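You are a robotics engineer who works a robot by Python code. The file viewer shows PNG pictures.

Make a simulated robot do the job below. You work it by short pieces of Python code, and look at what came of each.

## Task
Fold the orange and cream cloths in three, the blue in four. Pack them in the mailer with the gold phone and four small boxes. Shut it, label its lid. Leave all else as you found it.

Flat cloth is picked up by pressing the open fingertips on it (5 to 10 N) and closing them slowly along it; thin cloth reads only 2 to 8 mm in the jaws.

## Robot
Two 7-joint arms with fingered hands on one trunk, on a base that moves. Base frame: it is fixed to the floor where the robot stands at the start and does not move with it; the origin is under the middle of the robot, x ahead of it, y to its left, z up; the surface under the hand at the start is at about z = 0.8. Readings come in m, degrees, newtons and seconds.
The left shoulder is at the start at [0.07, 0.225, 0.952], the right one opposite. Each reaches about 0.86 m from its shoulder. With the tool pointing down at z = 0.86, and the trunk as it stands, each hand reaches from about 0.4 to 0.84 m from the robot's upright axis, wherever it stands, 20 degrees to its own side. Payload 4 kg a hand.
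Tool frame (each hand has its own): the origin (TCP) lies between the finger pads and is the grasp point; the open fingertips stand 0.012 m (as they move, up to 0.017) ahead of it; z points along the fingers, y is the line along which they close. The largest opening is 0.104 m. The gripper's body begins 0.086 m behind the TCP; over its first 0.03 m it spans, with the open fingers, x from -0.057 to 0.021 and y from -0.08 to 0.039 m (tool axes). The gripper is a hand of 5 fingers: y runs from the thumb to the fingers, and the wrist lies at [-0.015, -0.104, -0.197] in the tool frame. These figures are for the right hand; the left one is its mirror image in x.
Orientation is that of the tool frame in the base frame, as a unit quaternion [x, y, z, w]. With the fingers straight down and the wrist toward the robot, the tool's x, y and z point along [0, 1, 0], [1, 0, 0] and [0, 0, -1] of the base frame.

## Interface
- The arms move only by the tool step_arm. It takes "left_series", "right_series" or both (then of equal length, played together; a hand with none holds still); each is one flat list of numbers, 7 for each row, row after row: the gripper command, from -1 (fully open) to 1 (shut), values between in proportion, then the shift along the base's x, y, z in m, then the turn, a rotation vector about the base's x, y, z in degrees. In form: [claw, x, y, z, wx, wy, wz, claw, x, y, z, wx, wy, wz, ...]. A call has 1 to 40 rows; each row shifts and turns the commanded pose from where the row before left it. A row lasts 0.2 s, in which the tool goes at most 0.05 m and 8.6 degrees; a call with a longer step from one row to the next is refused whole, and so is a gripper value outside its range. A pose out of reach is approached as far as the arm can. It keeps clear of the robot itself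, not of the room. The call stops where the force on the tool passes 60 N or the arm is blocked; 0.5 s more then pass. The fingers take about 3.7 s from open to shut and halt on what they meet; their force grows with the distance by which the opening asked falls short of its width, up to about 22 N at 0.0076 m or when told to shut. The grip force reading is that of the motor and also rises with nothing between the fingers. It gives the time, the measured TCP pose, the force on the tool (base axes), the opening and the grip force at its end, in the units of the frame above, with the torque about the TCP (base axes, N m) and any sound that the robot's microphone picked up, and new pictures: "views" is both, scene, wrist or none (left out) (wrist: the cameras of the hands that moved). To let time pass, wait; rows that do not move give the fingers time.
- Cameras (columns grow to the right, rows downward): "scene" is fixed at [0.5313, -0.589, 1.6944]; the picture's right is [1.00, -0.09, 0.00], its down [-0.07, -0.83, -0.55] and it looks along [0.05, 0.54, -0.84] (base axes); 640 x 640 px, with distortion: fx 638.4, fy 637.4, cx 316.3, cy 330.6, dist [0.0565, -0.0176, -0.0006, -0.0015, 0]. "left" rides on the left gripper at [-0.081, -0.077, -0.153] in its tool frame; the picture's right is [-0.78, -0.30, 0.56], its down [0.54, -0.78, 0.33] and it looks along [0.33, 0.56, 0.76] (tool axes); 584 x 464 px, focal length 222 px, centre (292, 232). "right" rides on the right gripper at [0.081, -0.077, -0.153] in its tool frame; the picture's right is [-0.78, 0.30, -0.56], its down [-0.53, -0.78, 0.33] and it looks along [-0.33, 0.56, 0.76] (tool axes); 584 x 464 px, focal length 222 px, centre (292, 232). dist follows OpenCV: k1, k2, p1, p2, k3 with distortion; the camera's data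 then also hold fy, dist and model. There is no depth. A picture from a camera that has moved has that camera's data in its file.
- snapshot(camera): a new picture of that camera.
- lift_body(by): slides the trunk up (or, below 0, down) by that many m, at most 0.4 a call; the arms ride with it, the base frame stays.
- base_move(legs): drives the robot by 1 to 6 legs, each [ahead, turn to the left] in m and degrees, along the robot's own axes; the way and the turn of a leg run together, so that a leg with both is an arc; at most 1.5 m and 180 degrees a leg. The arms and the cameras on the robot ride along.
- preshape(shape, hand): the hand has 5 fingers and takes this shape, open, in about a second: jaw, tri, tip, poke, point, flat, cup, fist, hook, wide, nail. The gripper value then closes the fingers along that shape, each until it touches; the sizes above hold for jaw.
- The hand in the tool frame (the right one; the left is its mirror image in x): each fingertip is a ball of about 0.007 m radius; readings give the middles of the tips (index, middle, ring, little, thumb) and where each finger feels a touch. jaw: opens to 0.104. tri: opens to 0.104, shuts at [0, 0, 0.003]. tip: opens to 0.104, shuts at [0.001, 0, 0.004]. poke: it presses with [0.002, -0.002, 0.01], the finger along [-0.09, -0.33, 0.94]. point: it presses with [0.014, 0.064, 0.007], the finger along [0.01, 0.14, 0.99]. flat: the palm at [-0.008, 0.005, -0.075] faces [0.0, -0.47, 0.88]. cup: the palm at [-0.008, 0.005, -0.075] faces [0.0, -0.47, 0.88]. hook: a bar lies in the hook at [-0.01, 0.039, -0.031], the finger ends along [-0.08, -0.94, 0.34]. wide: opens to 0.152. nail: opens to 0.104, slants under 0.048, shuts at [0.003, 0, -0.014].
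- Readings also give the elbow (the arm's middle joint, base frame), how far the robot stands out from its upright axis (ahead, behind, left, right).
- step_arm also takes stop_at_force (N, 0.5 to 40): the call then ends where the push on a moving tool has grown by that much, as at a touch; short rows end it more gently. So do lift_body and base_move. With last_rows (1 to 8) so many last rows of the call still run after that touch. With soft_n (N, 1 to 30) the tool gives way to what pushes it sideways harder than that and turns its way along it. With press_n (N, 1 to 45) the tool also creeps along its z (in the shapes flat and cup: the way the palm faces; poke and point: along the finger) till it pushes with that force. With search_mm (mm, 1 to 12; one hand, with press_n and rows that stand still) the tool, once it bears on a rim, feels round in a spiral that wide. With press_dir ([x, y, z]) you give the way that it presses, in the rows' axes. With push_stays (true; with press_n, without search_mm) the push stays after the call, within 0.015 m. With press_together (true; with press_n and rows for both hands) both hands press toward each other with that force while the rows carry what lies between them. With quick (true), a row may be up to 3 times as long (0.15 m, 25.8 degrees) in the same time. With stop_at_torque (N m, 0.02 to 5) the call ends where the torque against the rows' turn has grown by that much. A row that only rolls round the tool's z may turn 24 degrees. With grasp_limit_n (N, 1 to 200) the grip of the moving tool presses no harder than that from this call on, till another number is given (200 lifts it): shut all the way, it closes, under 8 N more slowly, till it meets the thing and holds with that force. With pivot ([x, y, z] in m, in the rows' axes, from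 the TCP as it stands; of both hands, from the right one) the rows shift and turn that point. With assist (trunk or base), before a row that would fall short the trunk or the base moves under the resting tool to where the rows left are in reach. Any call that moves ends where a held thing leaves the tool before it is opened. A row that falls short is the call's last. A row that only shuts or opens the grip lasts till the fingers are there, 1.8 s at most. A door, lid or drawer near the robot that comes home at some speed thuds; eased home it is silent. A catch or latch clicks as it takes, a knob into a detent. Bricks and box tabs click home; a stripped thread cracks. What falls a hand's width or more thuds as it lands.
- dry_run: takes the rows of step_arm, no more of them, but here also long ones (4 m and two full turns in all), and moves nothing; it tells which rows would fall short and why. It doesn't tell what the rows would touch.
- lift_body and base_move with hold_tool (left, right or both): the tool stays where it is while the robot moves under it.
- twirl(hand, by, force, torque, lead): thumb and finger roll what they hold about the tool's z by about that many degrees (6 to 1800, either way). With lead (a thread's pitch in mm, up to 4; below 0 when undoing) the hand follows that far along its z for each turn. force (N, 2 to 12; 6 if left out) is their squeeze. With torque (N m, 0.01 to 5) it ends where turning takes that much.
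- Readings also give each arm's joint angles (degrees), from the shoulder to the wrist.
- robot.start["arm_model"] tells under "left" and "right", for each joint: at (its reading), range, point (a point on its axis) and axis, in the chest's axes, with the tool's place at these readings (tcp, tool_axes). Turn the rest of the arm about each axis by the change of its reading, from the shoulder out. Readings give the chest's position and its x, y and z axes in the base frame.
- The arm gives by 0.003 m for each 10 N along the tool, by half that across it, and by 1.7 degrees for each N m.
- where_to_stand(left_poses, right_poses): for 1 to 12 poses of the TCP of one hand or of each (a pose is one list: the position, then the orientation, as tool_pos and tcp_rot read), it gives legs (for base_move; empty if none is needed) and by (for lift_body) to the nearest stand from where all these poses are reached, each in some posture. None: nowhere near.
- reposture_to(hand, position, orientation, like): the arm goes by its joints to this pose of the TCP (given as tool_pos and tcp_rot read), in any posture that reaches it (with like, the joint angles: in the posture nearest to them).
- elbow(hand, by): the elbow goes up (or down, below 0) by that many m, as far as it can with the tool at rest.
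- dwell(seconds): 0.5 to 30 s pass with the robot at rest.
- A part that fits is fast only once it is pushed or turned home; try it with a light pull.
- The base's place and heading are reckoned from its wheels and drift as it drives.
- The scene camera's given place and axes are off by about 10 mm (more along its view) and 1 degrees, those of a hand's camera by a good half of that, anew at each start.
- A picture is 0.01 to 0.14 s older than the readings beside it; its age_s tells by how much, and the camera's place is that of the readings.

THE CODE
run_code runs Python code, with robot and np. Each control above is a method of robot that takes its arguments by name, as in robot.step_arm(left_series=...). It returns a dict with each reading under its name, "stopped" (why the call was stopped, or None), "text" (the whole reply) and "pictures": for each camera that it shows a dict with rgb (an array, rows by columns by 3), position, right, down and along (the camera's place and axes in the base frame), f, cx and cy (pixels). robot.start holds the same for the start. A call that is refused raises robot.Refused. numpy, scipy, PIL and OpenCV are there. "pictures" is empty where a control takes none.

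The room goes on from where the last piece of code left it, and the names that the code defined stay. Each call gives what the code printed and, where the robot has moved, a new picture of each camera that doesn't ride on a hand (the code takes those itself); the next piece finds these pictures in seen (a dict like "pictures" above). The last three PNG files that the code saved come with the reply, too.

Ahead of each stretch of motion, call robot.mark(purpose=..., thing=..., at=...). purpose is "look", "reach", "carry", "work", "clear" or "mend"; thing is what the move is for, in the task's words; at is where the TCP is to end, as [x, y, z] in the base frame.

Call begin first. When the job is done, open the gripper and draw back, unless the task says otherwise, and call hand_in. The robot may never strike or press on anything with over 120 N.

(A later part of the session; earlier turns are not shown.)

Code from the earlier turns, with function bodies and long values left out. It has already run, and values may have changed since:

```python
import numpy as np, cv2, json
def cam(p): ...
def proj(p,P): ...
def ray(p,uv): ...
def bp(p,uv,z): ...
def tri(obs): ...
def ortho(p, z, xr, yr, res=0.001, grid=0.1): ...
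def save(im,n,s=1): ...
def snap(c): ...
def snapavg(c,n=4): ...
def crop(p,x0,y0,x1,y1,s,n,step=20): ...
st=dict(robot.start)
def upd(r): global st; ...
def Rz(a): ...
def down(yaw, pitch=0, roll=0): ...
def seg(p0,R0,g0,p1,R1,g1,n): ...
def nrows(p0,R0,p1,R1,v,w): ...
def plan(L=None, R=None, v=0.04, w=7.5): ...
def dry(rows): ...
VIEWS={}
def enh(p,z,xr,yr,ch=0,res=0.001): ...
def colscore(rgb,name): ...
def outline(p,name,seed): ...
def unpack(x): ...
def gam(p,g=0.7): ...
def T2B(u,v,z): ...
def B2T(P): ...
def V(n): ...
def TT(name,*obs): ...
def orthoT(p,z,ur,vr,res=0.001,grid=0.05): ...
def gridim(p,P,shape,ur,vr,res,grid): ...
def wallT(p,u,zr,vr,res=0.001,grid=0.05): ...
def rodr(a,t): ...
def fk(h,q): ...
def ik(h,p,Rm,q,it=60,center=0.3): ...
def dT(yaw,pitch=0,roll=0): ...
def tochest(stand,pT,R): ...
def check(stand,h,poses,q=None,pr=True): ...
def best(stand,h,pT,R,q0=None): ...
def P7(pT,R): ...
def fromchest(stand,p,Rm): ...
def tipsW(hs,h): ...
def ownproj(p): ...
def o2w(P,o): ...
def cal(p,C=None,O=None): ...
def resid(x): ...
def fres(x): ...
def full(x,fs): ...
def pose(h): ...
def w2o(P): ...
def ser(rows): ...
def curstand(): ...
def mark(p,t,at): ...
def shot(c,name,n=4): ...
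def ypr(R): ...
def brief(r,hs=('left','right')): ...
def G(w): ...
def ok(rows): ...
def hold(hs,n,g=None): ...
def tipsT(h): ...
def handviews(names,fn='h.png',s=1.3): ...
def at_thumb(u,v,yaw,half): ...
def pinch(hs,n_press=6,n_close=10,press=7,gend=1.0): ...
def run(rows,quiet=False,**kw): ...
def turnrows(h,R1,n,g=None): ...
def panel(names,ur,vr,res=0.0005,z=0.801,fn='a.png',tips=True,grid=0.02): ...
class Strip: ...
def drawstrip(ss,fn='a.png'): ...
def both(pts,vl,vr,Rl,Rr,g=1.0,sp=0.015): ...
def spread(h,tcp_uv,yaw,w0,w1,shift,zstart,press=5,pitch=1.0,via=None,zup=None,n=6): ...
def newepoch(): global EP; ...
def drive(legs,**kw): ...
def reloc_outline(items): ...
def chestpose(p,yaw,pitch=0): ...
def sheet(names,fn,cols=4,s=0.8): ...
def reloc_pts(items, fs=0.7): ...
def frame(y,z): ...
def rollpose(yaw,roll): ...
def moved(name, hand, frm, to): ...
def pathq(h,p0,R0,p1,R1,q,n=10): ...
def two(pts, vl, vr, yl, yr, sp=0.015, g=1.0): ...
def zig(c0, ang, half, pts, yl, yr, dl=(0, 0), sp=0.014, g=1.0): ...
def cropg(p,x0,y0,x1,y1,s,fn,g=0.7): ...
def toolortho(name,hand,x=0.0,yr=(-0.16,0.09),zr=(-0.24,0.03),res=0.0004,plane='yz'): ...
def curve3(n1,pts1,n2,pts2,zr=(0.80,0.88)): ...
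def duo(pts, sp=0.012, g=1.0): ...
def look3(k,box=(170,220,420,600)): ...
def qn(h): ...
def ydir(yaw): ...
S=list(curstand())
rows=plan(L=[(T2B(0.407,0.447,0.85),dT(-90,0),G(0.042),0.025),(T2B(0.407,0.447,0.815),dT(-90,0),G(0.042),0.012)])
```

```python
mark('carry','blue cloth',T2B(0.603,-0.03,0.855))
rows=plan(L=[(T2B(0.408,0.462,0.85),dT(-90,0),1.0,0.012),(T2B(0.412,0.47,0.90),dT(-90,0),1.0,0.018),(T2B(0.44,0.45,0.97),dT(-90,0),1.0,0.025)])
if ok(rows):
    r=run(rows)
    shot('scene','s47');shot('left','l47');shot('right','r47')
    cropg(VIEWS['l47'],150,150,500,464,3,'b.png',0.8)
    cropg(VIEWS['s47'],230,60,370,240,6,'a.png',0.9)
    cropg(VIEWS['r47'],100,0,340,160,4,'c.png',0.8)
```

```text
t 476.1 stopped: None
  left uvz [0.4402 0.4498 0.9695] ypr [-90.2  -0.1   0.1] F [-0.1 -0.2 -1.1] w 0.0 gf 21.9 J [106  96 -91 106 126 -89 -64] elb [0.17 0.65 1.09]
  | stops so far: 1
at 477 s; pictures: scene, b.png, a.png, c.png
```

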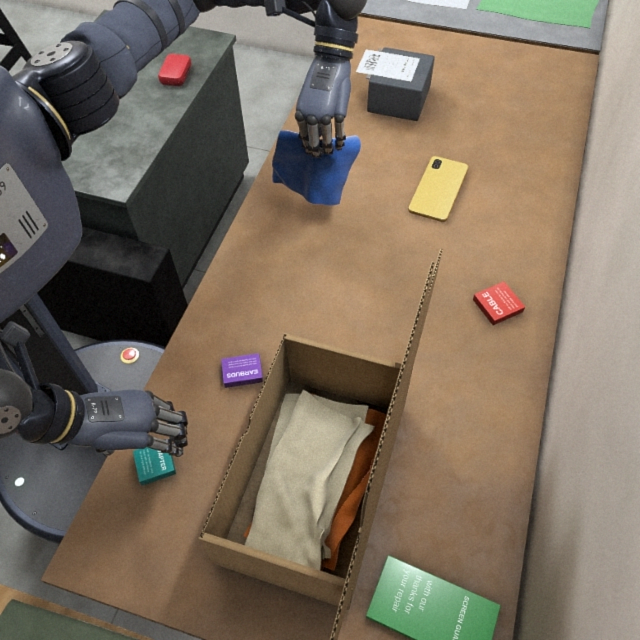

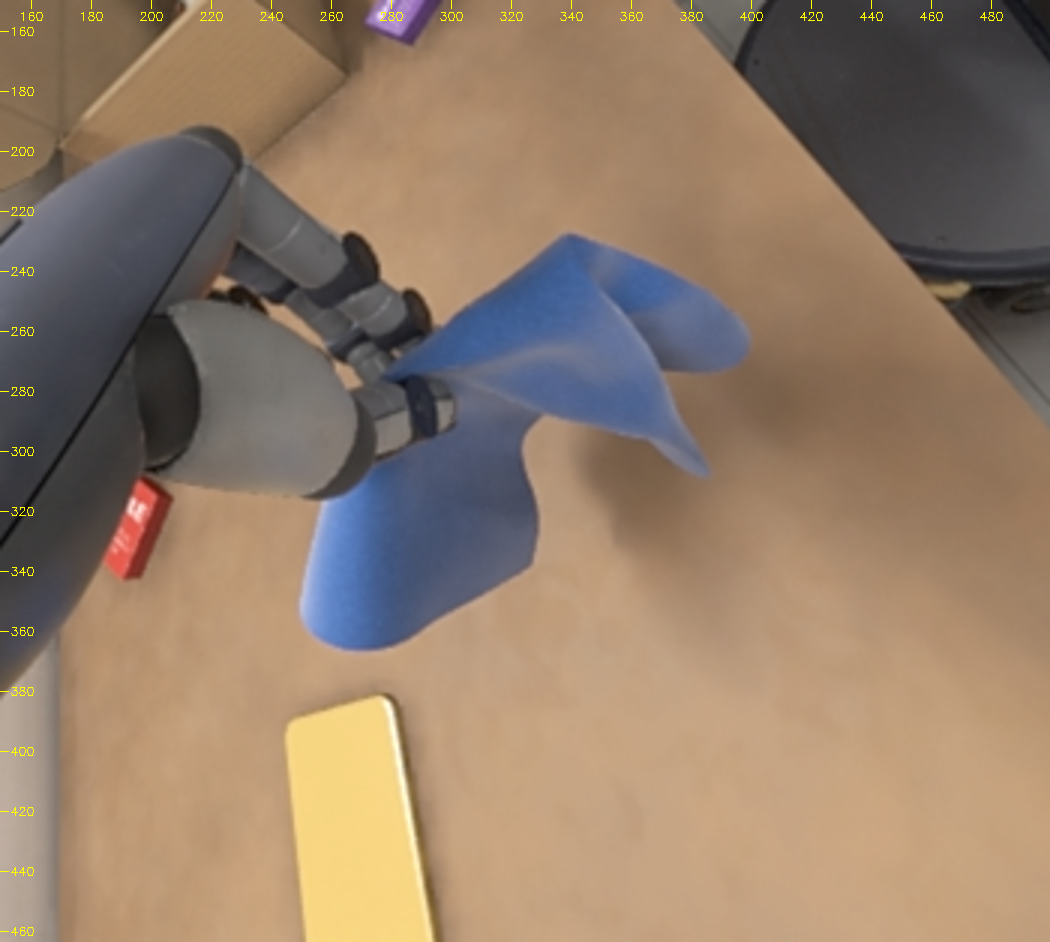

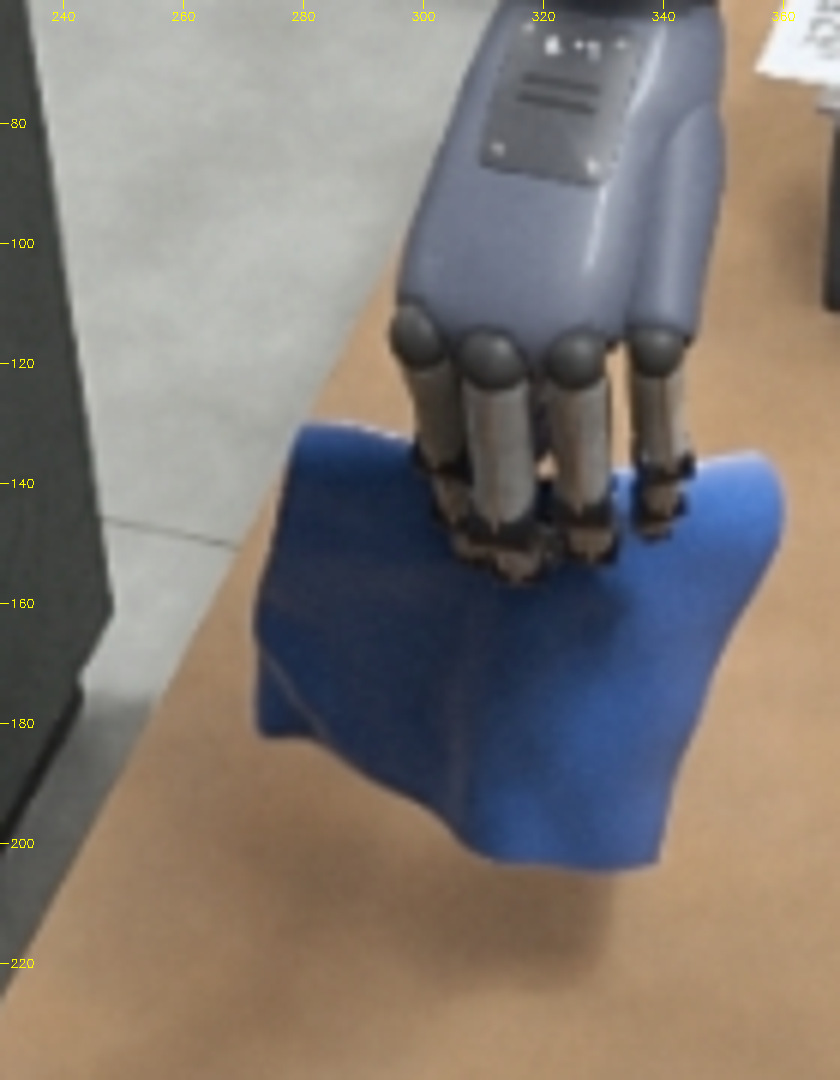

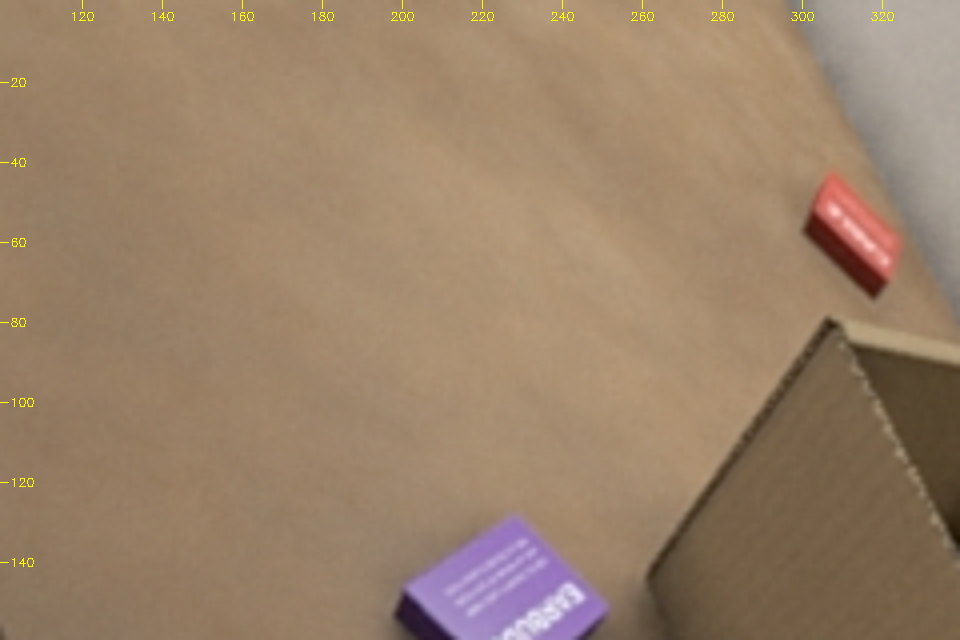

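```python
rows=plan(L=[(T2B(0.55,0.32,0.985),dT(-90,0),1.0,0.03),(T2B(0.598,0.21,0.98),dT(-90,0),1.0,0.025),(T2B(0.601,0.13,0.972),dT(-90,0),1.0,0.015),(T2B(0.601,0.075,0.95),dT(-90,2),1.0,0.012),(T2B(0.601,0.035,0.908),dT(-90,4),1.0,0.01),(T2B(0.601,0.002,0.873),dT(-90,6),1.0,0.009),(T2B(0.601,-0.025,0.853),dT(-90,8),1.0,0.008)])
print(len(rows['left']))
if ok(rows):
    r=run(rows)
    shot('scene','s48');shot('left','l48')
    cropg(VIEWS['l48'],150,130,520,464,3,'b.png',0.8)
    cropg(VIEWS['s48'],170,280,420,600,3,'a.png',0.8)
```

```text
39
t 485.5 stopped: None
  left uvz [ 0.6006 -0.0252  0.8531] ypr [-90.    8.   -0.1] F [-0.5  0.2 -0.5] w 0.0 gf 22.3 J [ 88  22 -97  70 121 -45 -45] elb [0.44 0.36 1.08]
  | stops so far: 1
at 486 s; pictures: scene, b.png, a.png
```

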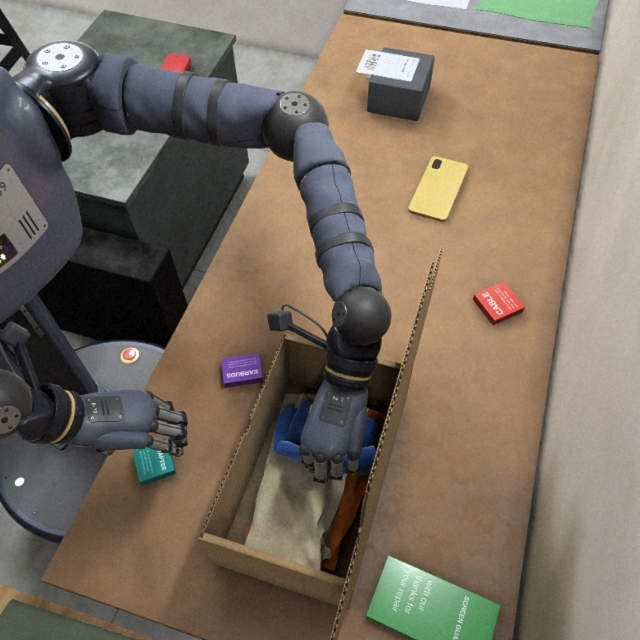

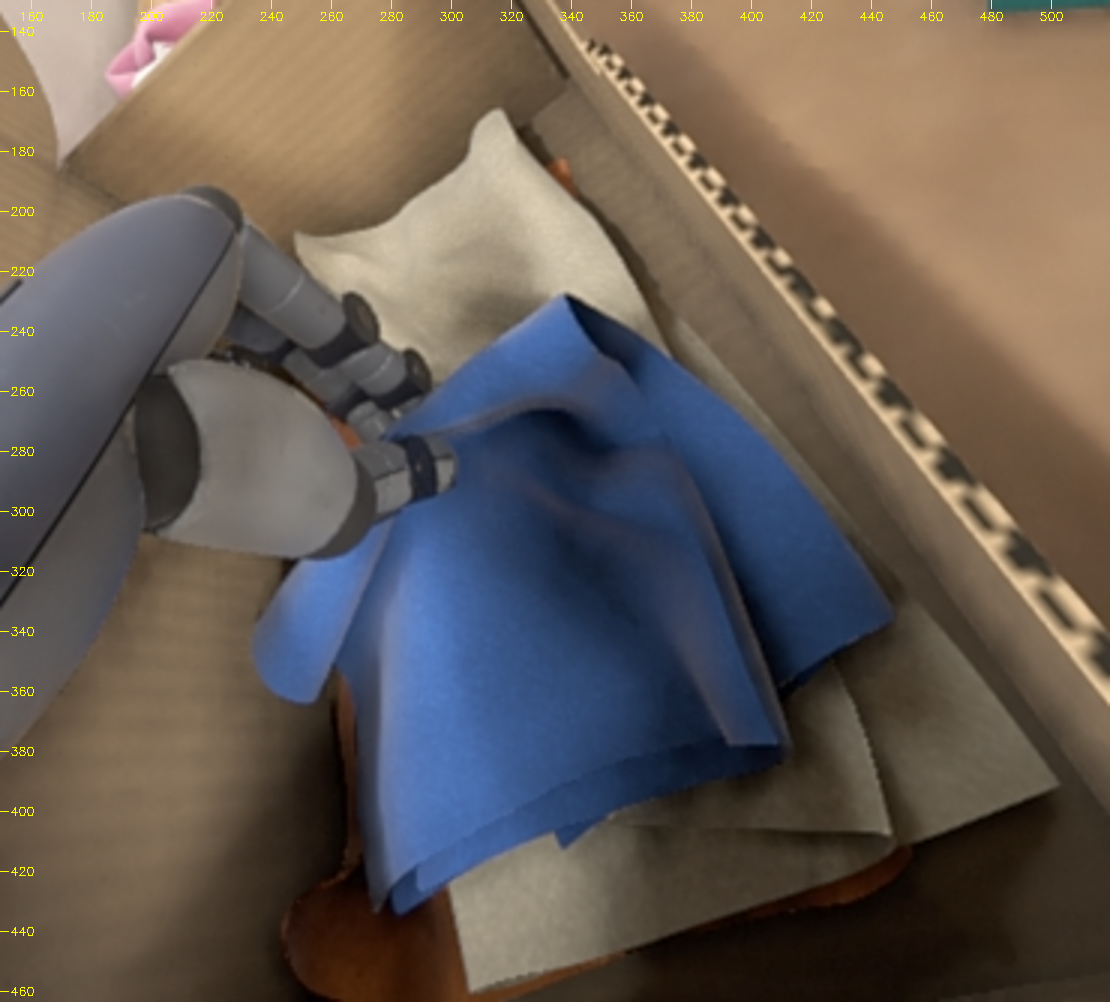

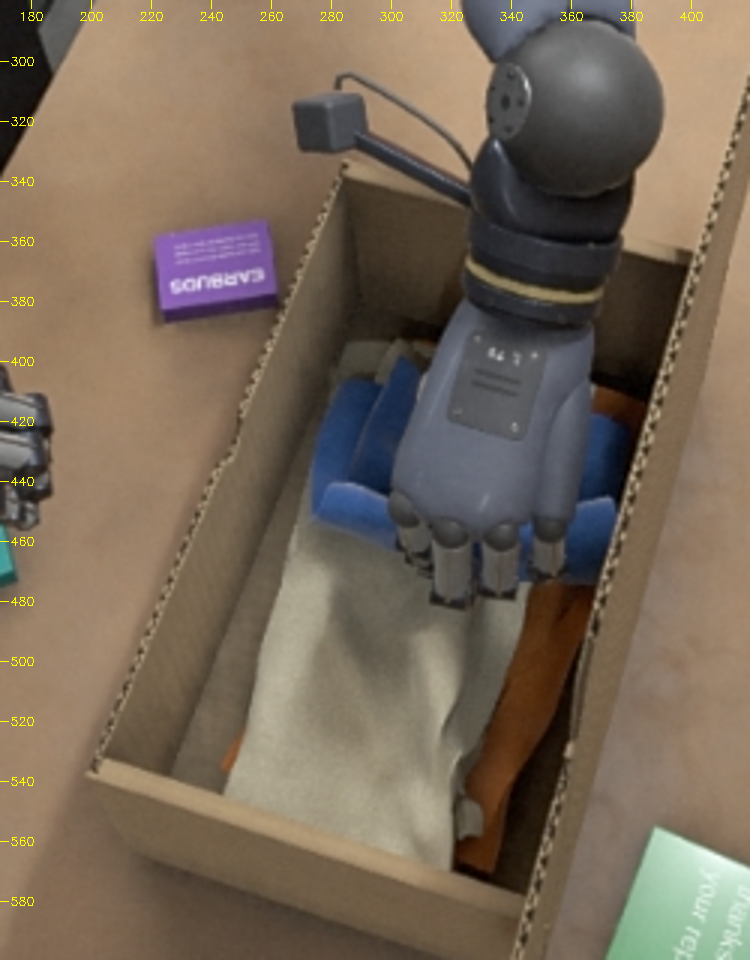

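```python
mark('clear','blue cloth',T2B(0.60,-0.06,0.98))
rows=plan(L=[(T2B(0.601,-0.028,0.847),dT(-90,8),1.0,0.008),(T2B(0.601,-0.046,0.852),dT(-90,10),G(0.045),0.0025),(T2B(0.601,-0.062,0.865),dT(-90,10),G(0.045),0.008),(T2B(0.601,-0.092,0.868),dT(-90,10),G(0.045),0.008),(T2B(0.601,-0.09,0.91),dT(-90,8),G(0.05),0.02),(T2B(0.59,-0.02,0.99),dT(-75,5),G(0.06),0.03)])
print(len(rows['left']))
if ok(rows):
    r=run(rows)
    shot('scene','s49');shot('left','l49')
    cropg(VIEWS['l49'],150,130,520,464,3,'b.png',0.8)
    cropg(VIEWS['s49'],170,280,420,600,3,'a.png',0.8)
```

```text
23
t 490.7 stopped: None
  left uvz [ 0.5902 -0.0192  0.9899] ypr [-74.9   5.2  -0. ] F [-0.2 -2.4 -1.3] w 0.0584 gf 0.1 J [ 108   25 -103   81  116  -46  -13] elb [0.43 0.38 1.19]
  | stops so far: 1
at 491 s; pictures: scene, b.png, a.png
```

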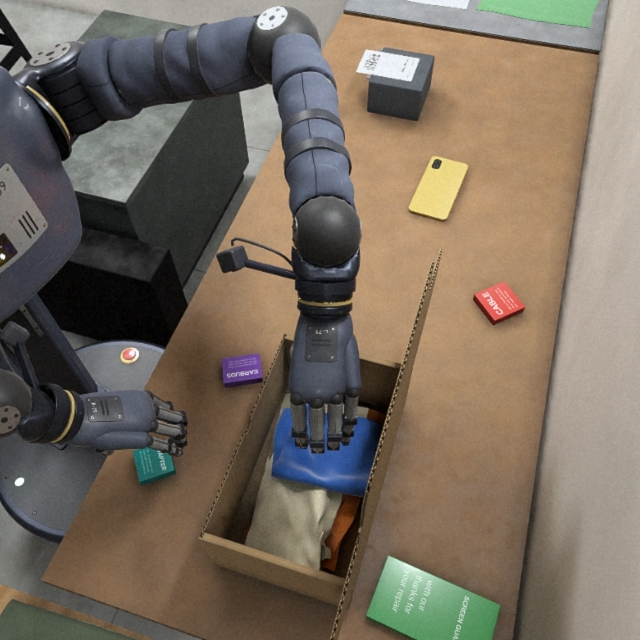

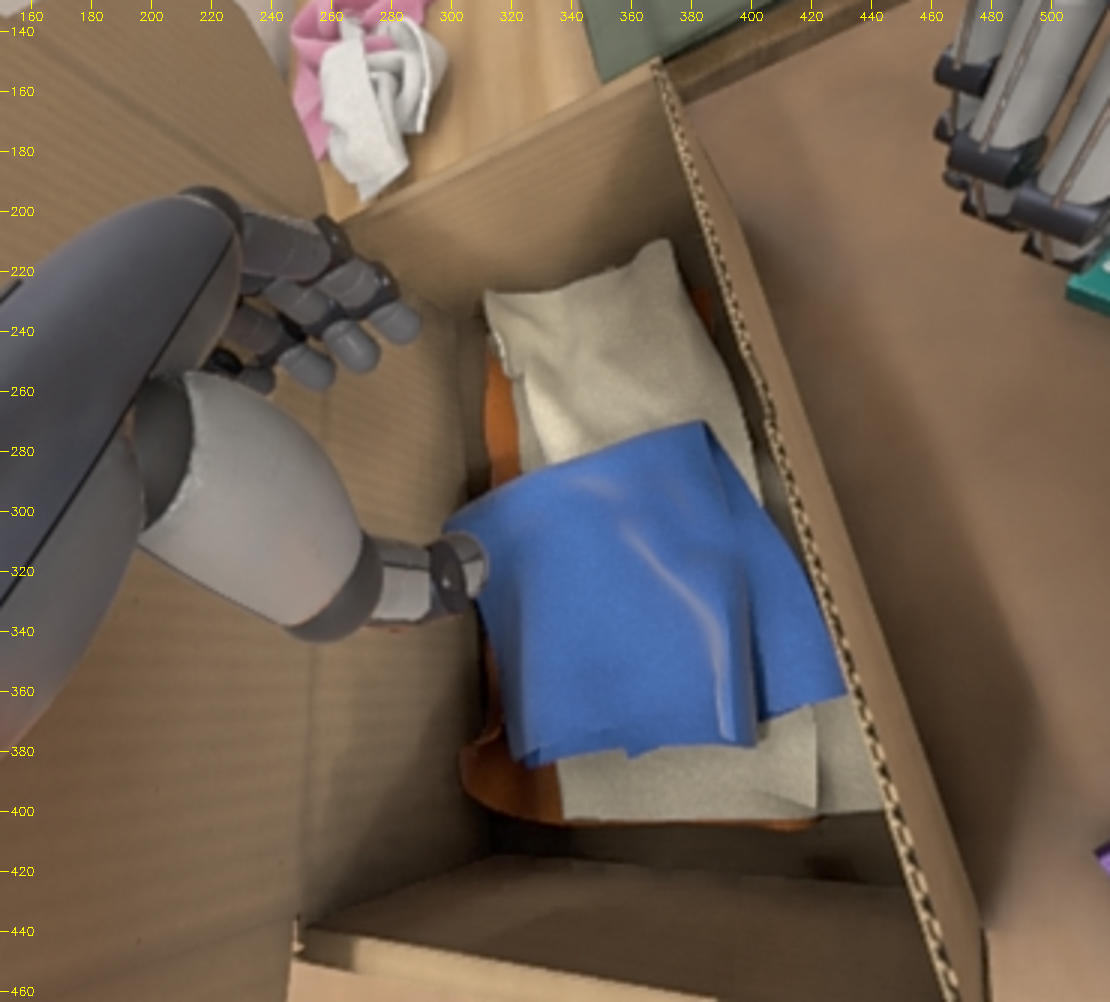

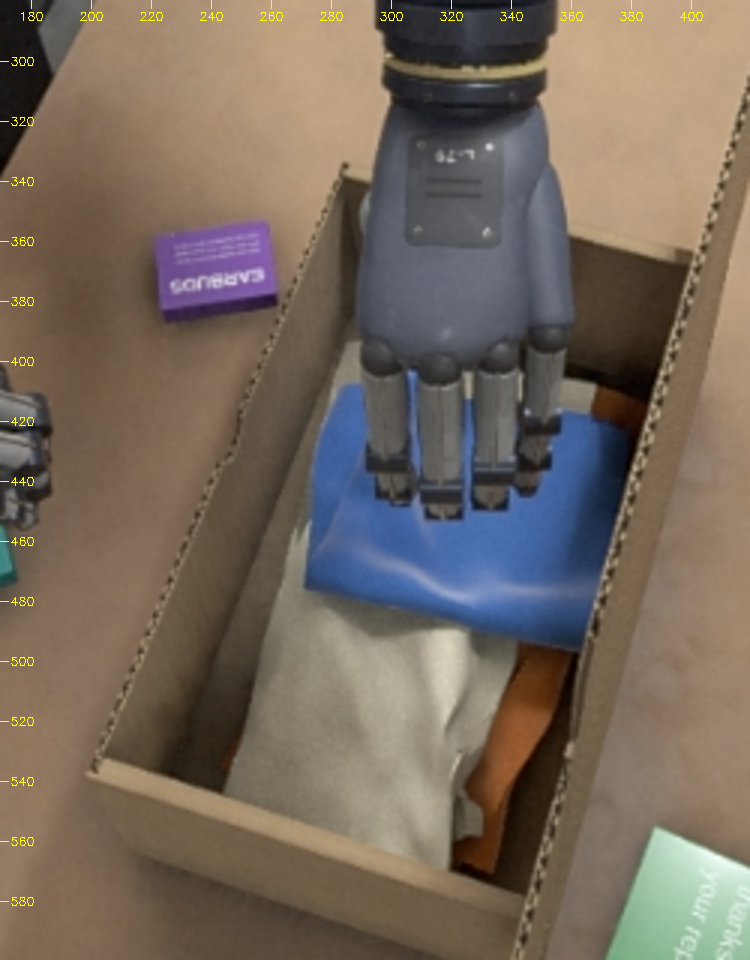

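```python
a=np.hstack([orthoT(V(n),0.808,(0.57,0.71),(0.49,0.70),0.0004,0.05) for n in ('s49','l47')])
save(a,'a.png',1)
b=np.hstack([orthoT(V(n),0.815,(0.31,0.43),(-0.14,-0.02),0.0003,0.02) for n in ('r45','s41' if 0 else 's34','l26')])
save(b,'b.png',1)
c=np.hstack([orthoT(V(n),0.8145,(0.37,0.49),(0.04,0.16),0.0003,0.02) for n in ('r45','s49','l29')])
save(c,'c.png',1)
print(np.array(st['right_fingertips']),tipsT('right'))
```

```text
[[ 0.0064  0.0423  0.0038]
 [-0.0111  0.0421  0.0035]
 [-0.0275  0.0436 -0.0001]
 [-0.0412  0.0431 -0.0132]
 [-0.0008 -0.0424  0.0015]] [[ 0.4016 -0.0491  0.8961]
 [ 0.412  -0.0632  0.8964]
 [ 0.4231 -0.0754  0.9   ]
 [ 0.4309 -0.0866  0.9131]
 [ 0.3383 -0.1057  0.8986]]
at 491 s; pictures: a.png, b.png, c.png
```

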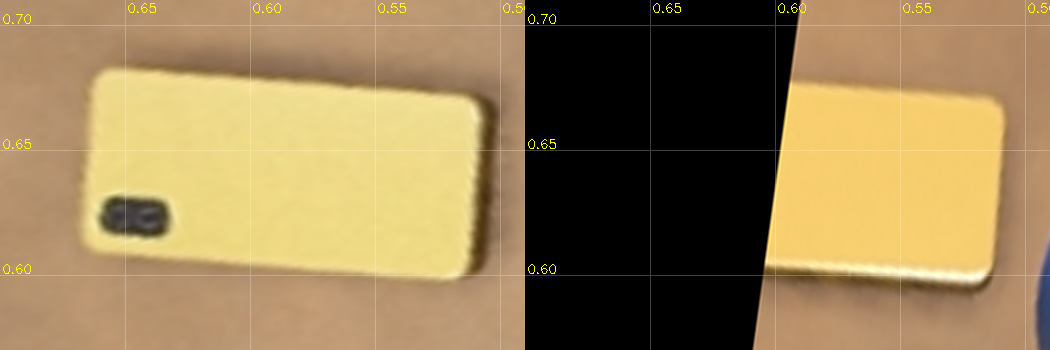

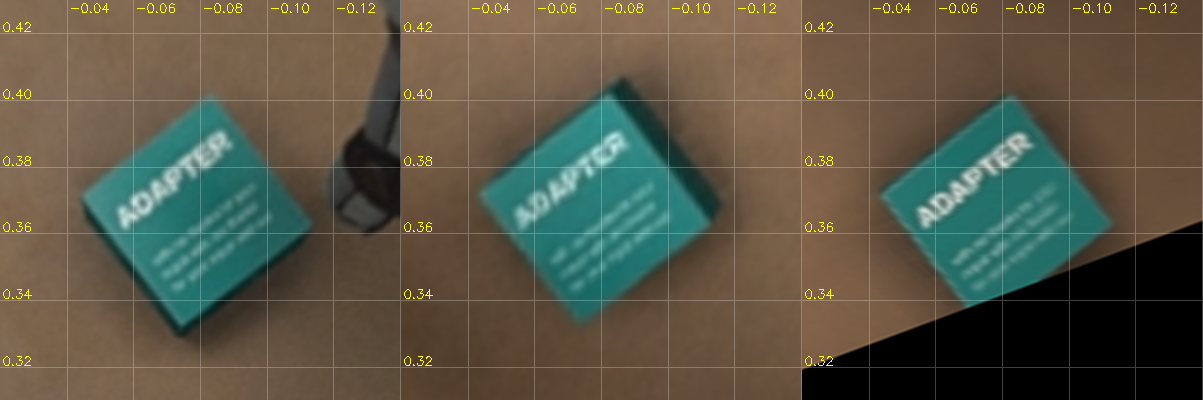

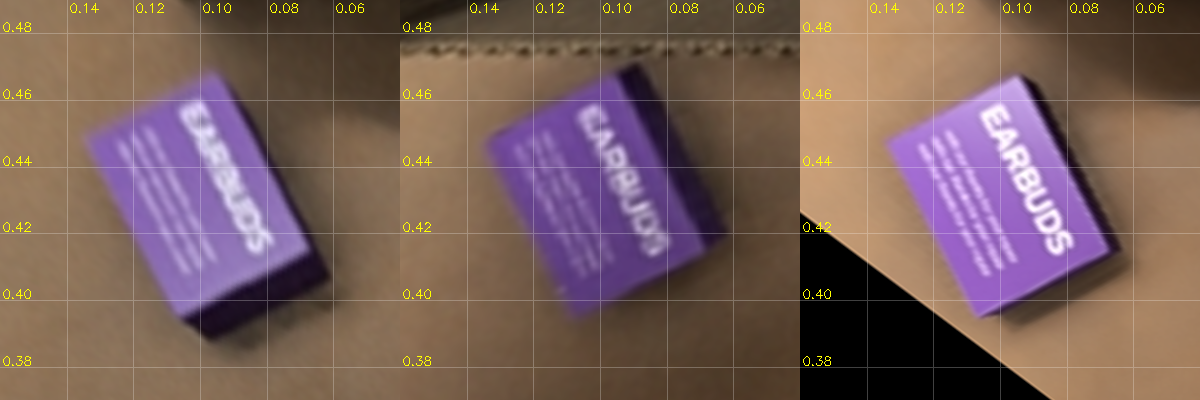

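```python
mark('reach','gold phone and adapter box',T2B(0.64,0.583,0.812))
rows=plan(L=[(T2B(0.595,0.25,1.0),dT(-40,2),G(0.098),0.045),(T2B(0.63,0.52,0.94),dT(-10,0),None,0.045),(T2B(0.6402,0.583,0.865),dT(-4.7,0),None,0.03)],
          R=[(T2B(0.366,-0.076,0.86),dT(37.5,0),G(0.068)),(T2B(0.3643,-0.0742,0.825),dT(37.5,0.5),None),(T2B(0.3643,-0.0742,0.8128),dT(37.5,1),None)])
print(len(rows['left']))
if ok(rows):
    r=run(rows)
    shot('scene','s50');shot('left','l50');shot('right','r50')
    a=orthoT(V('l50'),0.808,(0.57,0.71),(0.49,0.70),0.0003,0.02);save(a,'a.png',1)
    handviews(['l50','r50'],'b.png',1.3)
    print(np.array(st['left_fingertips']),tipsT('left'),tipsT('right'))
```

```text
17
t 495.1 stopped: None
  left uvz [0.6405 0.5822 0.8652] ypr [-4.8 -0.1 -0.1] F [ 0.1 -0.5 -0.3] w 0.0965 gf 0.0 J [ 115   85 -123   82   90  -45    5] elb [0.23 0.63 1.1 ]
  right uvz [ 0.3644 -0.0746  0.8127] ypr [37.4  1.3 -0. ] F [-1.3 -0.   3. ] w 0.0715 gf 0.0 J [ 74  60 -92 135  52 -51  35] elb [ 0.14 -0.42  1.04]
  | stops so far: 1
[[-0.0059  0.0541  0.0047]
 [ 0.011   0.0562  0.0043]
 [ 0.0283  0.0575  0.0002]
 [ 0.0431  0.0553 -0.018 ]
 [ 0.     -0.0567  0.0021]] [[0.6939 0.5718 0.8605]
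 [0.6974 0.5885 0.8608]
 [0.7001 0.6056 0.8649]
 [0.6992 0.6206 0.8831]
 [0.584  0.5869 0.8632]] [[ 0.3942 -0.0438  0.8099]
 [ 0.4039 -0.0583  0.8095]
 [ 0.4146 -0.0708  0.813 ]
 [ 0.4238 -0.0828  0.8267]
 [ 0.3311 -0.0999  0.808 ]]
at 495 s; pictures: scene, a.png, b.png
```

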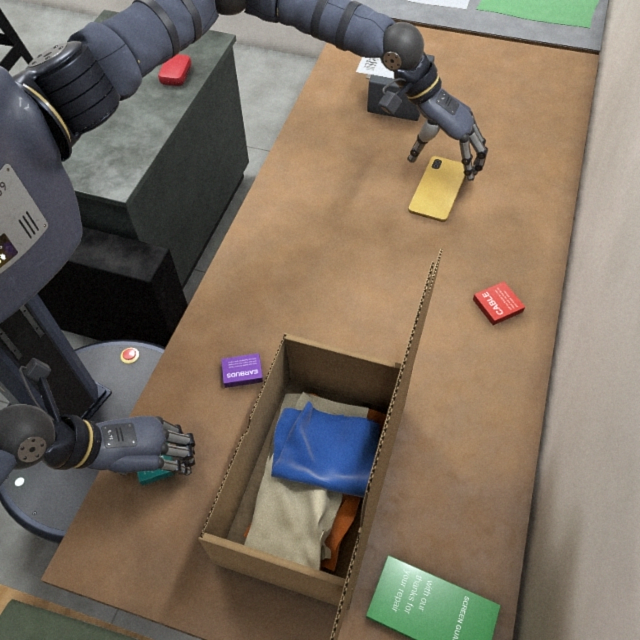

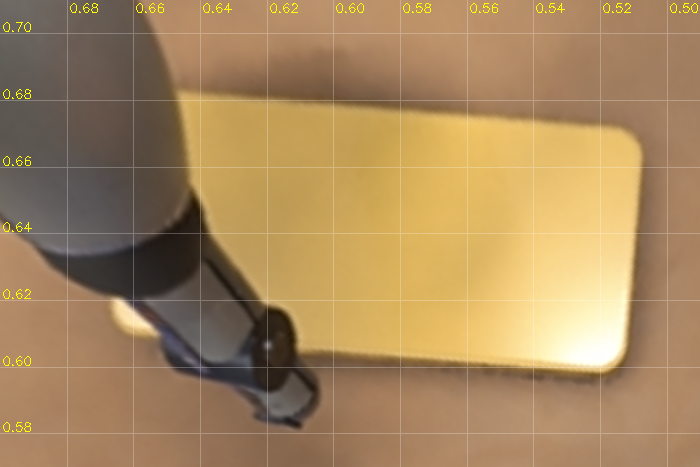

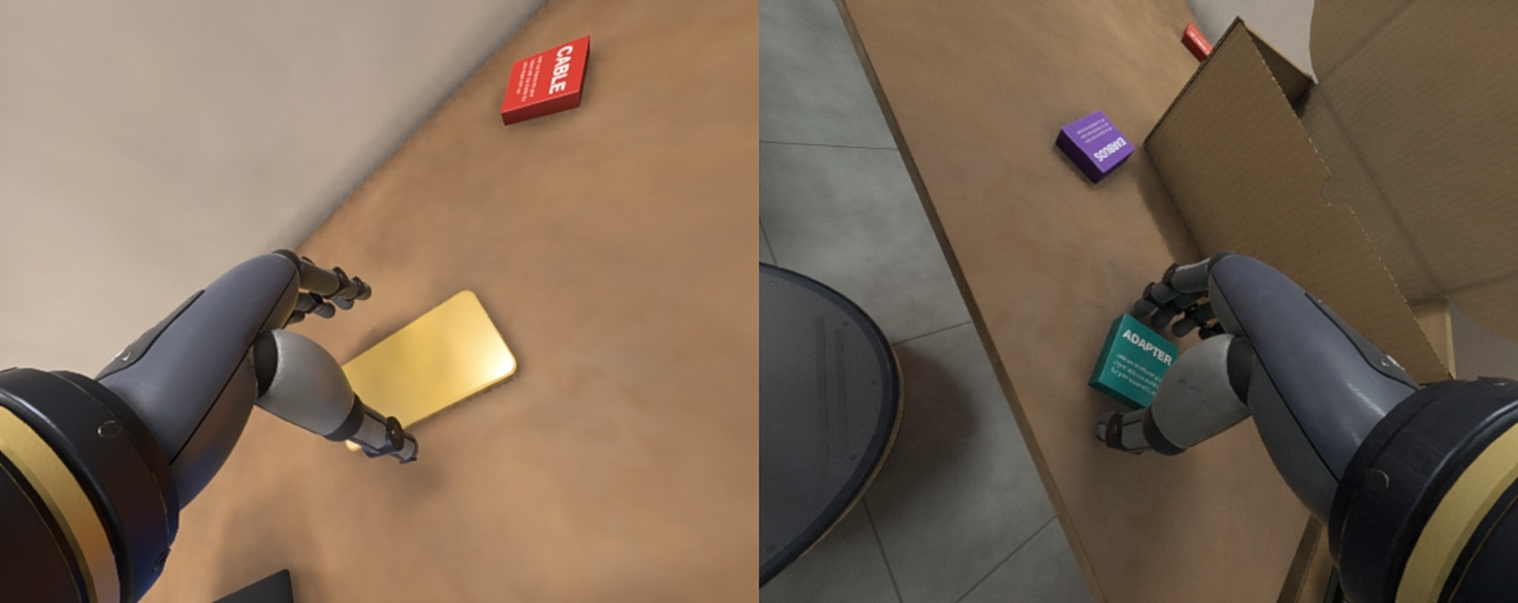

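```python
r=run(hold(['right'],1,1.0),grasp_limit_n=8)
rows=plan(L=[(T2B(0.6405,0.583,0.828),dT(-4.6,1.2),G(0.092),0.02),(T2B(0.6405,0.583,0.8145),dT(-4.6,1.2),G(0.092),0.008)])
r=run(rows,True)
r=run(hold(['left'],3),press_n=4)
print(tipsT('left'))
r=run(hold(['left'],2,1.0),press_n=3,grasp_limit_n=14)
print(tipsT('left'))
shot('scene','s51');shot('left','l51');shot('right','r51')
handviews(['l51','r51'],'b.png',1.3)
```

```text
t 497.3 stopped: None
  right uvz [ 0.3645 -0.0746  0.8126] ypr [37.4  1.3 -0. ] F [-1.3 -0.1  2.9] w 0.042 gf 7.7 J [ 74  60 -92 135  52 -51  35] elb [ 0.14 -0.42  1.04]
  | left_mean force: [-0.07, -0.49, -0.28]
  | right_mean force: [-1.28, 0.38, 3.15]
  | right_touch: [[0.006, 0.0207, 0.0046], [-0.0112, 0.0193, 0.0042], [-0.0275, 0.0201, 0.0006], -, [-0.0002, -0.0297, 0.0025]]
  | stops so far: 1
t 499.4 stopped: None
  left uvz [0.6405 0.583  0.8117] ypr [-4.3  0.9  0.3] F [ 0.1 -0.2  0.1] w 0.0925 gf 0.1 J [ 108   84 -126   81   90  -35    8] elb [0.24 0.63 1.1 ]
  | left_mean force: [-0.57, -1.01, 0.51]
  | right_mean force: [-1.22, 0.46, 2.91]
  | right_touch: [[0.0071, 0.021, 0.004], [-0.0115, 0.0196, 0.0043], [-0.0276, 0.0203, -0.0001], -, [0.0003, -0.0296, 0.0033]]
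  | stops so far: 1
[[0.6933 0.5734 0.8086]
 [0.6941 0.5904 0.8083]
 [0.696  0.6065 0.8116]
 [0.694  0.6205 0.8291]
 [0.586  0.5872 0.8087]]
t 501.4 stopped: None
  left uvz [0.6398 0.583  0.8123] ypr [-4.4  1.1  0.1] F [-0.5 -0.6  1.6] w 0.0699 gf 14.3 J [ 108   84 -126   81   90  -35    7] elb [0.24 0.63 1.1 ]
  | left_mean force: [-0.64, 0.62, 3.53]
  | left_touch: [[-0.006, 0.0367, 0.004], [0.0114, 0.037, 0.0038], [0.0276, 0.0368, 0.0047], -, [-0.0007, -0.04, 0.0047]]
  | right_mean force: [-0.9, 0.39, 2.95]
  | right_touch: [[0.0056, 0.0204, 0.004], [-0.0107, 0.0198, 0.0038], [-0.0263, 0.02, 0.0001], -, [-0.001, -0.0288, 0.0024]]
  | stops so far: 1
[[0.6813 0.5736 0.8091]
 [0.6828 0.5915 0.8097]
 [0.6829 0.6068 0.8133]
 [0.6775 0.6222 0.8231]
 [0.5968 0.5862 0.8084]]
at 501 s; pictures: scene, b.png
```

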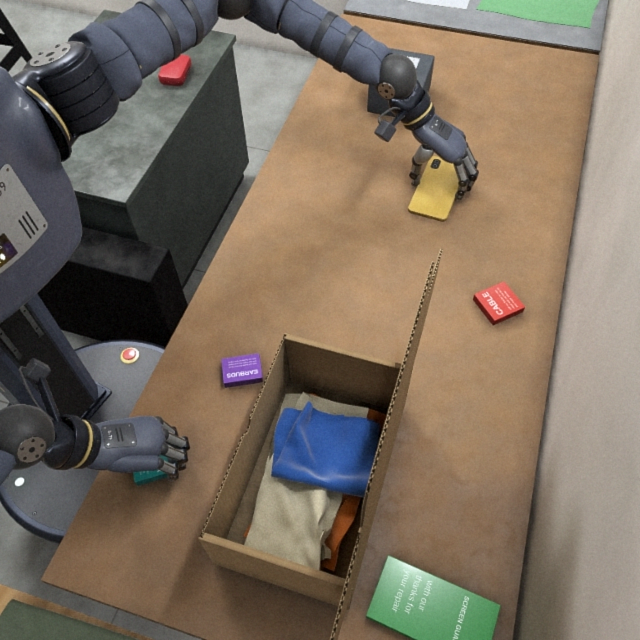

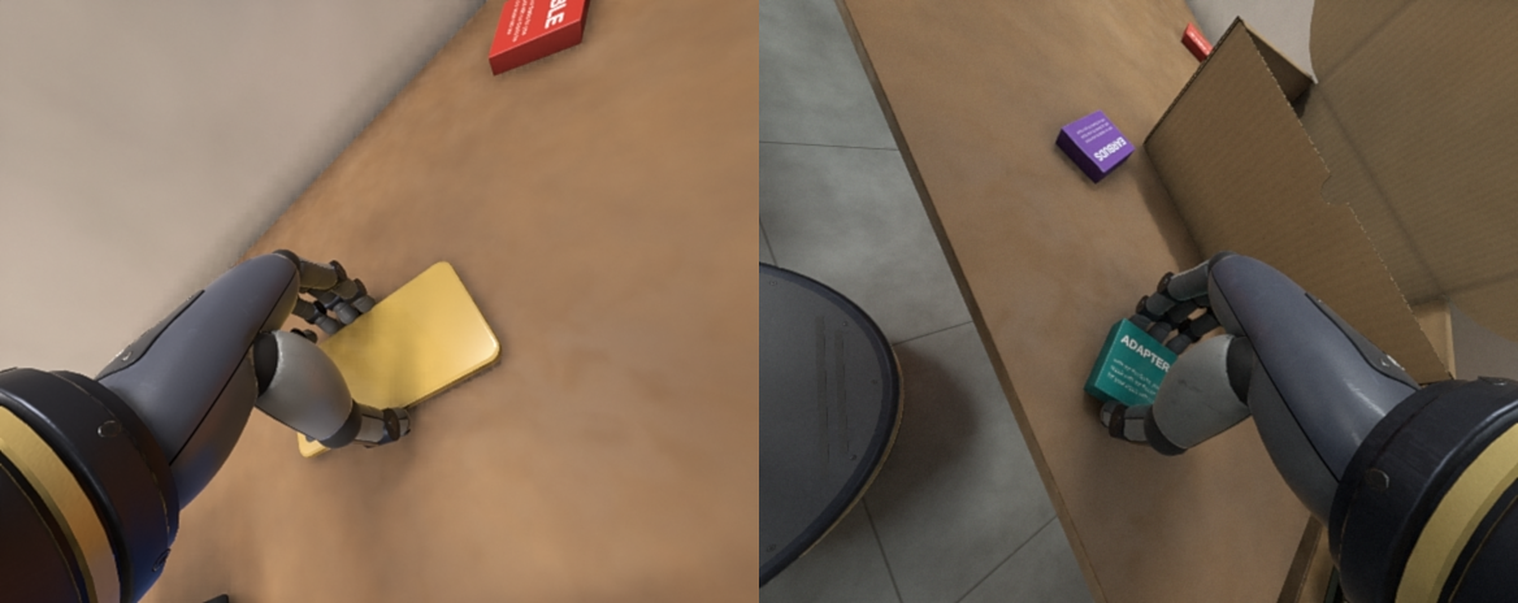

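```python
mark('carry','adapter box and gold phone',T2B(0.585,-0.105,0.84))
rows=plan(L=[(T2B(0.640,0.583,0.822),dT(-4.5,1),1.0,0.005),(T2B(0.640,0.58,0.84),dT(-4.5,1),1.0,0.01)],
          R=[(T2B(0.3645,-0.0746,0.83),dT(37.4,1),1.0,0.01),(T2B(0.368,-0.077,0.87),dT(37,1),1.0,0.02)])
r=run(rows)
shot('scene','s52');shot('left','l52');shot('right','r52')
handviews(['l52','r52'],'b.png',1.3)
```

```text
t 502.9 stopped: None
  left uvz [0.6404 0.5807 0.8379] ypr [-4.4  1.1  0.1] F [ 0.3 -0.5 -3.1] w 0.0701 gf 14.6 J [ 110   85 -123   83   88  -40    8] elb [0.23 0.63 1.1 ]
  right uvz [ 0.3684 -0.0767  0.8701] ypr [37.4  0.8  0.2] F [-1.1  0.3 -1.3] w 0.041 gf 8.1 J [ 82  60 -87 136  65 -57  32] elb [ 0.14 -0.42  1.07]
  | left_touch: [[-0.0058, 0.038, 0.0037], [0.0109, 0.0377, 0.0048], [0.0267, 0.0387, 0.0051], -, [0.0005, -0.0368, 0.0028]]
  | right_touch: [[0.0055, 0.0214, 0.0043], [-0.0113, 0.0199, 0.0037], [-0.0269, 0.0187, 0.0005], -, [0.0006, -0.0296, 0.0022]]
  | stops so far: 1
at 503 s; pictures: scene, b.png
```

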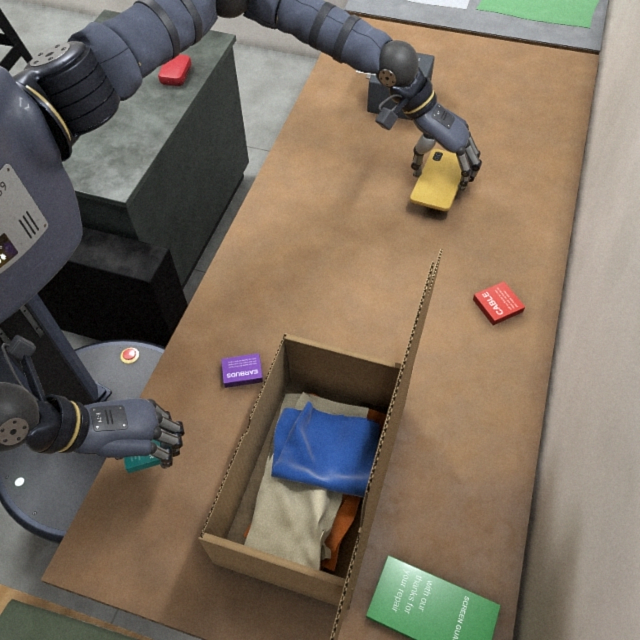

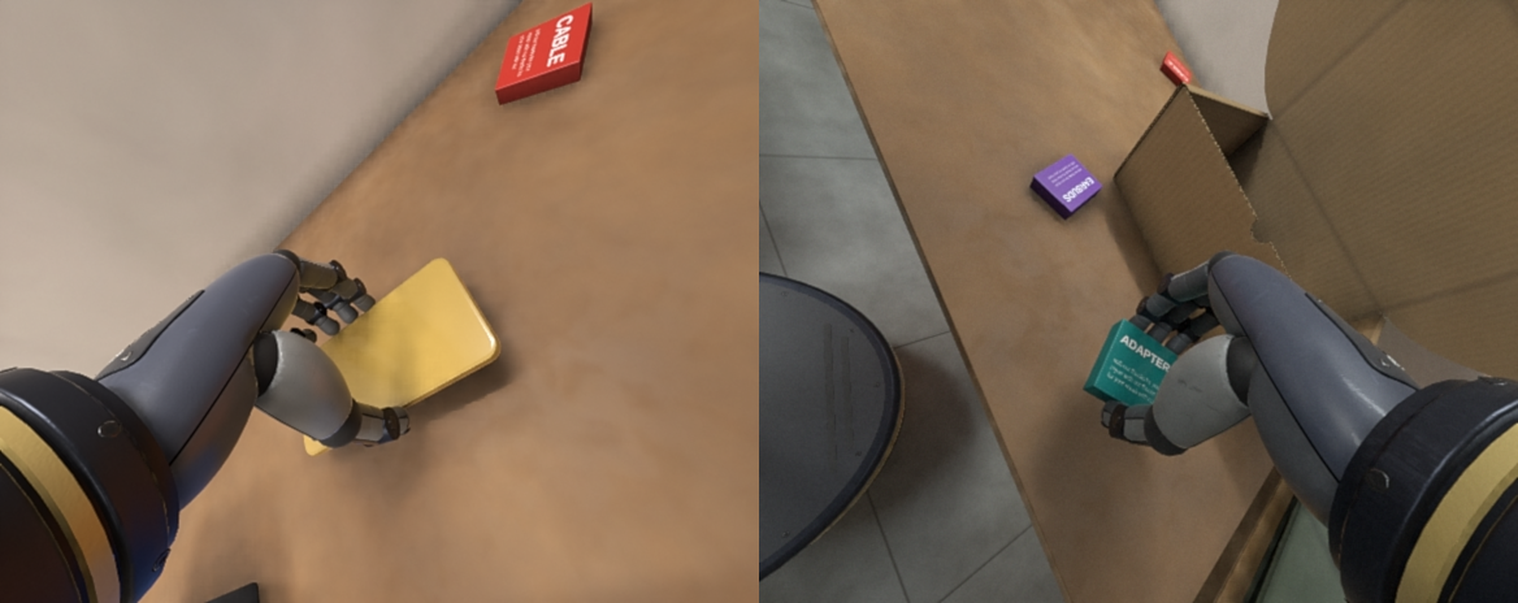

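```python
r=run(hold(['left'],1,1.0),True,grasp_limit_n=18)
rows=plan(L=[(T2B(0.63,0.55,0.88),dT(-4.5,1),1.0,0.03),(T2B(0.615,0.47,0.93),dT(-4.5,1),1.0,0.03),(T2B(0.603,0.39,0.955),dT(-4.5,1),1.0,0.03),(T2B(0.60,0.32,0.965),dT(-4,1),1.0,0.03),(T2B(0.60,0.29,0.968),dT(-3,1),1.0,0.03)],
          R=[(T2B(0.40,-0.09,0.955),dT(34,1),1.0,0.035),(T2B(0.50,-0.10,0.975),dT(30,1),1.0,0.035),(T2B(0.586,-0.102,0.955),dT(28,1),1.0,0.03),(T2B(0.59,-0.102,0.875),dT(27,1),1.0,0.025),(T2B(0.59,-0.102,0.842),dT(27,1),1.0,0.01)])
print(len(rows['left']))
if ok(rows):
    r=run(rows)
    shot('scene','s53');shot('left','l53');shot('right','r53')
    handviews(['l53','r53'],'b.png',1.3)
```

```text
18
t 507.8 stopped: None
  left uvz [0.6    0.289  0.9686] ypr [-3.   0.7  0.1] F [-0.4  0.5 -2.5] w 0.0687 gf 17.4 J [ 116   63 -109  114   69  -71   64] elb [0.32 0.57 1.16]
  right uvz [ 0.5906 -0.1023  0.8411] ypr [26.7  1.1 -0.2] F [-0.9  1.6  1.5] w 0.0409 gf 8.1 J [ 82  36 -88  89  72 -50  18] elb [ 0.25 -0.35  1.06]
  | left_touch: [[-0.0061, 0.0383, 0.0038], [0.0101, 0.0383, 0.0061], [0.0298, 0.0386, 0.0072], -, [0.0006, -0.037, 0.0032]]
  | right_touch: [[0.0055, 0.0204, 0.0031], [-0.011, 0.02, 0.004], [-0.0282, 0.018, 0.0003], -, [0.001, -0.0288, 0.0026]]
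  | stops so far: 1
at 508 s; pictures: scene, b.png
```

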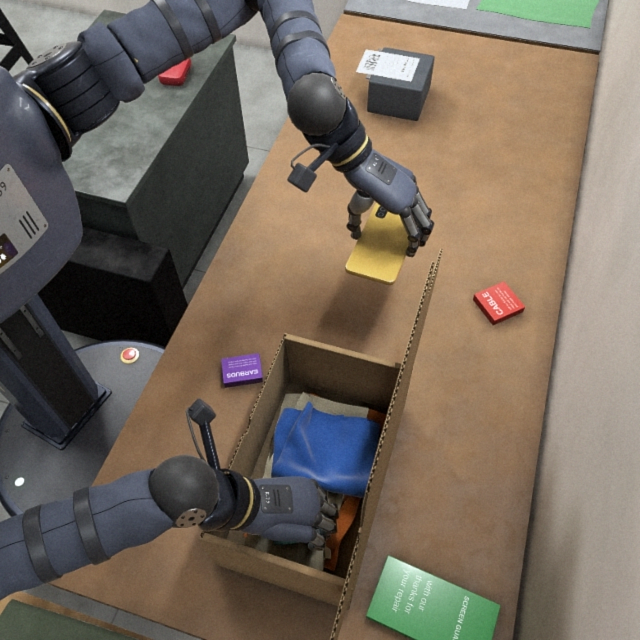

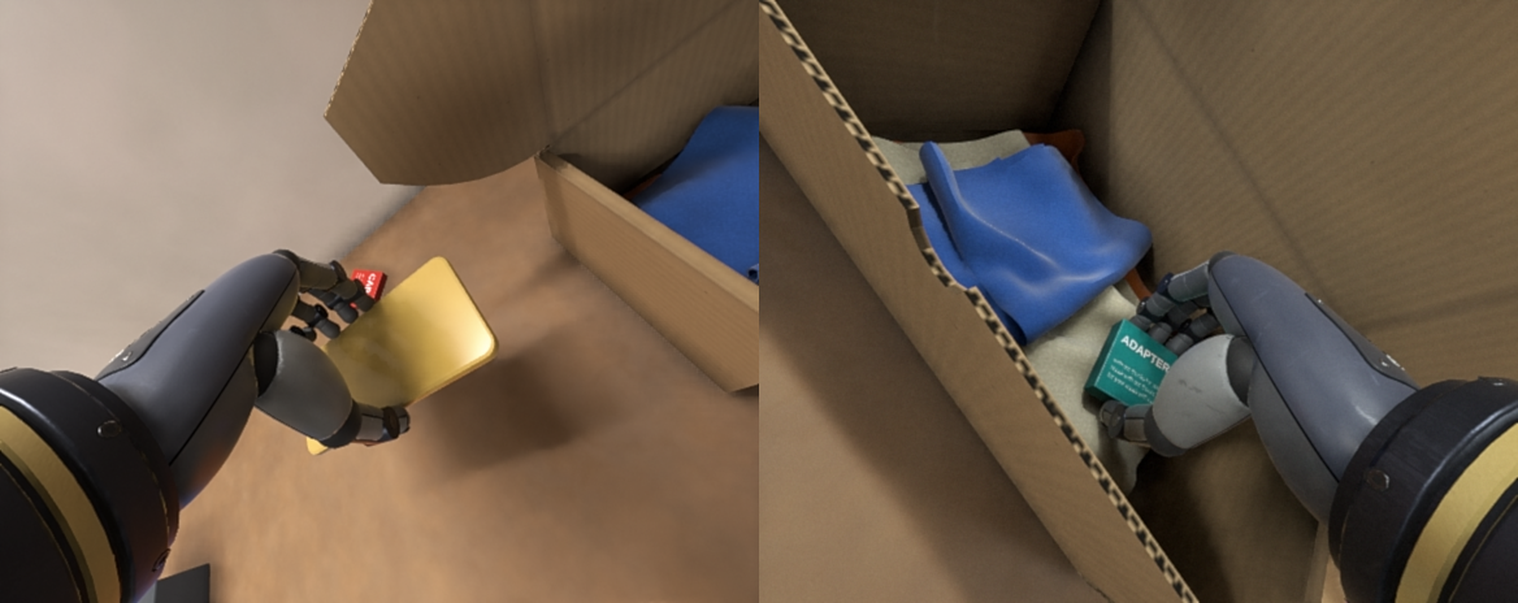

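```python
r=run(plan(R=[(T2B(0.59,-0.102,0.835),dT(27,1),1.0,0.007)]),True)
mark('clear','adapter box',T2B(0.43,-0.12,0.96))
r=run(hold(['right'],1,G(0.058)),True)
r=run(plan(R=[(T2B(0.59,-0.102,0.87),dT(27,1),None,0.018),(T2B(0.585,-0.105,0.95),dT(27,1),None,0.04)]),True)
mark('carry','gold phone',T2B(0.603,0.008,0.85))
rows=plan(L=[(T2B(0.60,0.20,0.968),dT(-2,1),1.0,0.03),(T2B(0.601,0.07,0.965),dT(0,1),1.0,0.03),(T2B(0.602,0.008,0.945),dT(0,1),1.0,0.022),(T2B(0.603,0.006,0.885),dT(0,1),1.0,0.02),(T2B(0.603,0.006,0.855),dT(0,1),1.0,0.01)],
          R=[(T2B(0.50,-0.13,0.975),dT(28,1),G(0.07)),(T2B(0.42,-0.13,0.965),dT(28,1),G(0.08)),(T2B(0.40,-0.11,0.93),dT(28,1),None),(T2B(0.395,-0.09,0.90),dT(27,1),None),(T2B(0.395,-0.08,0.89),dT(27,1),None)])
print(len(rows['left']))
if ok(rows):
    r=run(rows)
    shot('scene','s54');shot('left','l54');shot('right','r54')
    handviews(['l54','r54'],'b.png',1.3)
```

```text
18
t 515.2 stopped: None
  left uvz [0.6036 0.0059 0.8549] ypr [-0.3  1.3 -0.2] F [-0.8 -0.2 -1.2] w 0.0687 gf 17.9 J [ 100   14 -111   89   60  -72   97] elb [0.44 0.31 1.14]
  right uvz [ 0.3949 -0.0805  0.8895] ypr [26.9  1.2  0. ] F [-1.1 -1.3  1.8] w 0.0787 gf 0.0 J [ 85  56 -86 134  62 -63  45] elb [ 0.16 -0.42  1.08]
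  | left_touch: [[-0.0058, 0.038, 0.004], [0.0114, 0.038, 0.006], [0.0296, 0.0379, 0.0079], -, [-0.0001, -0.0374, 0.0029]]
  | stops so far: 1
at 515 s; pictures: scene, b.png
```

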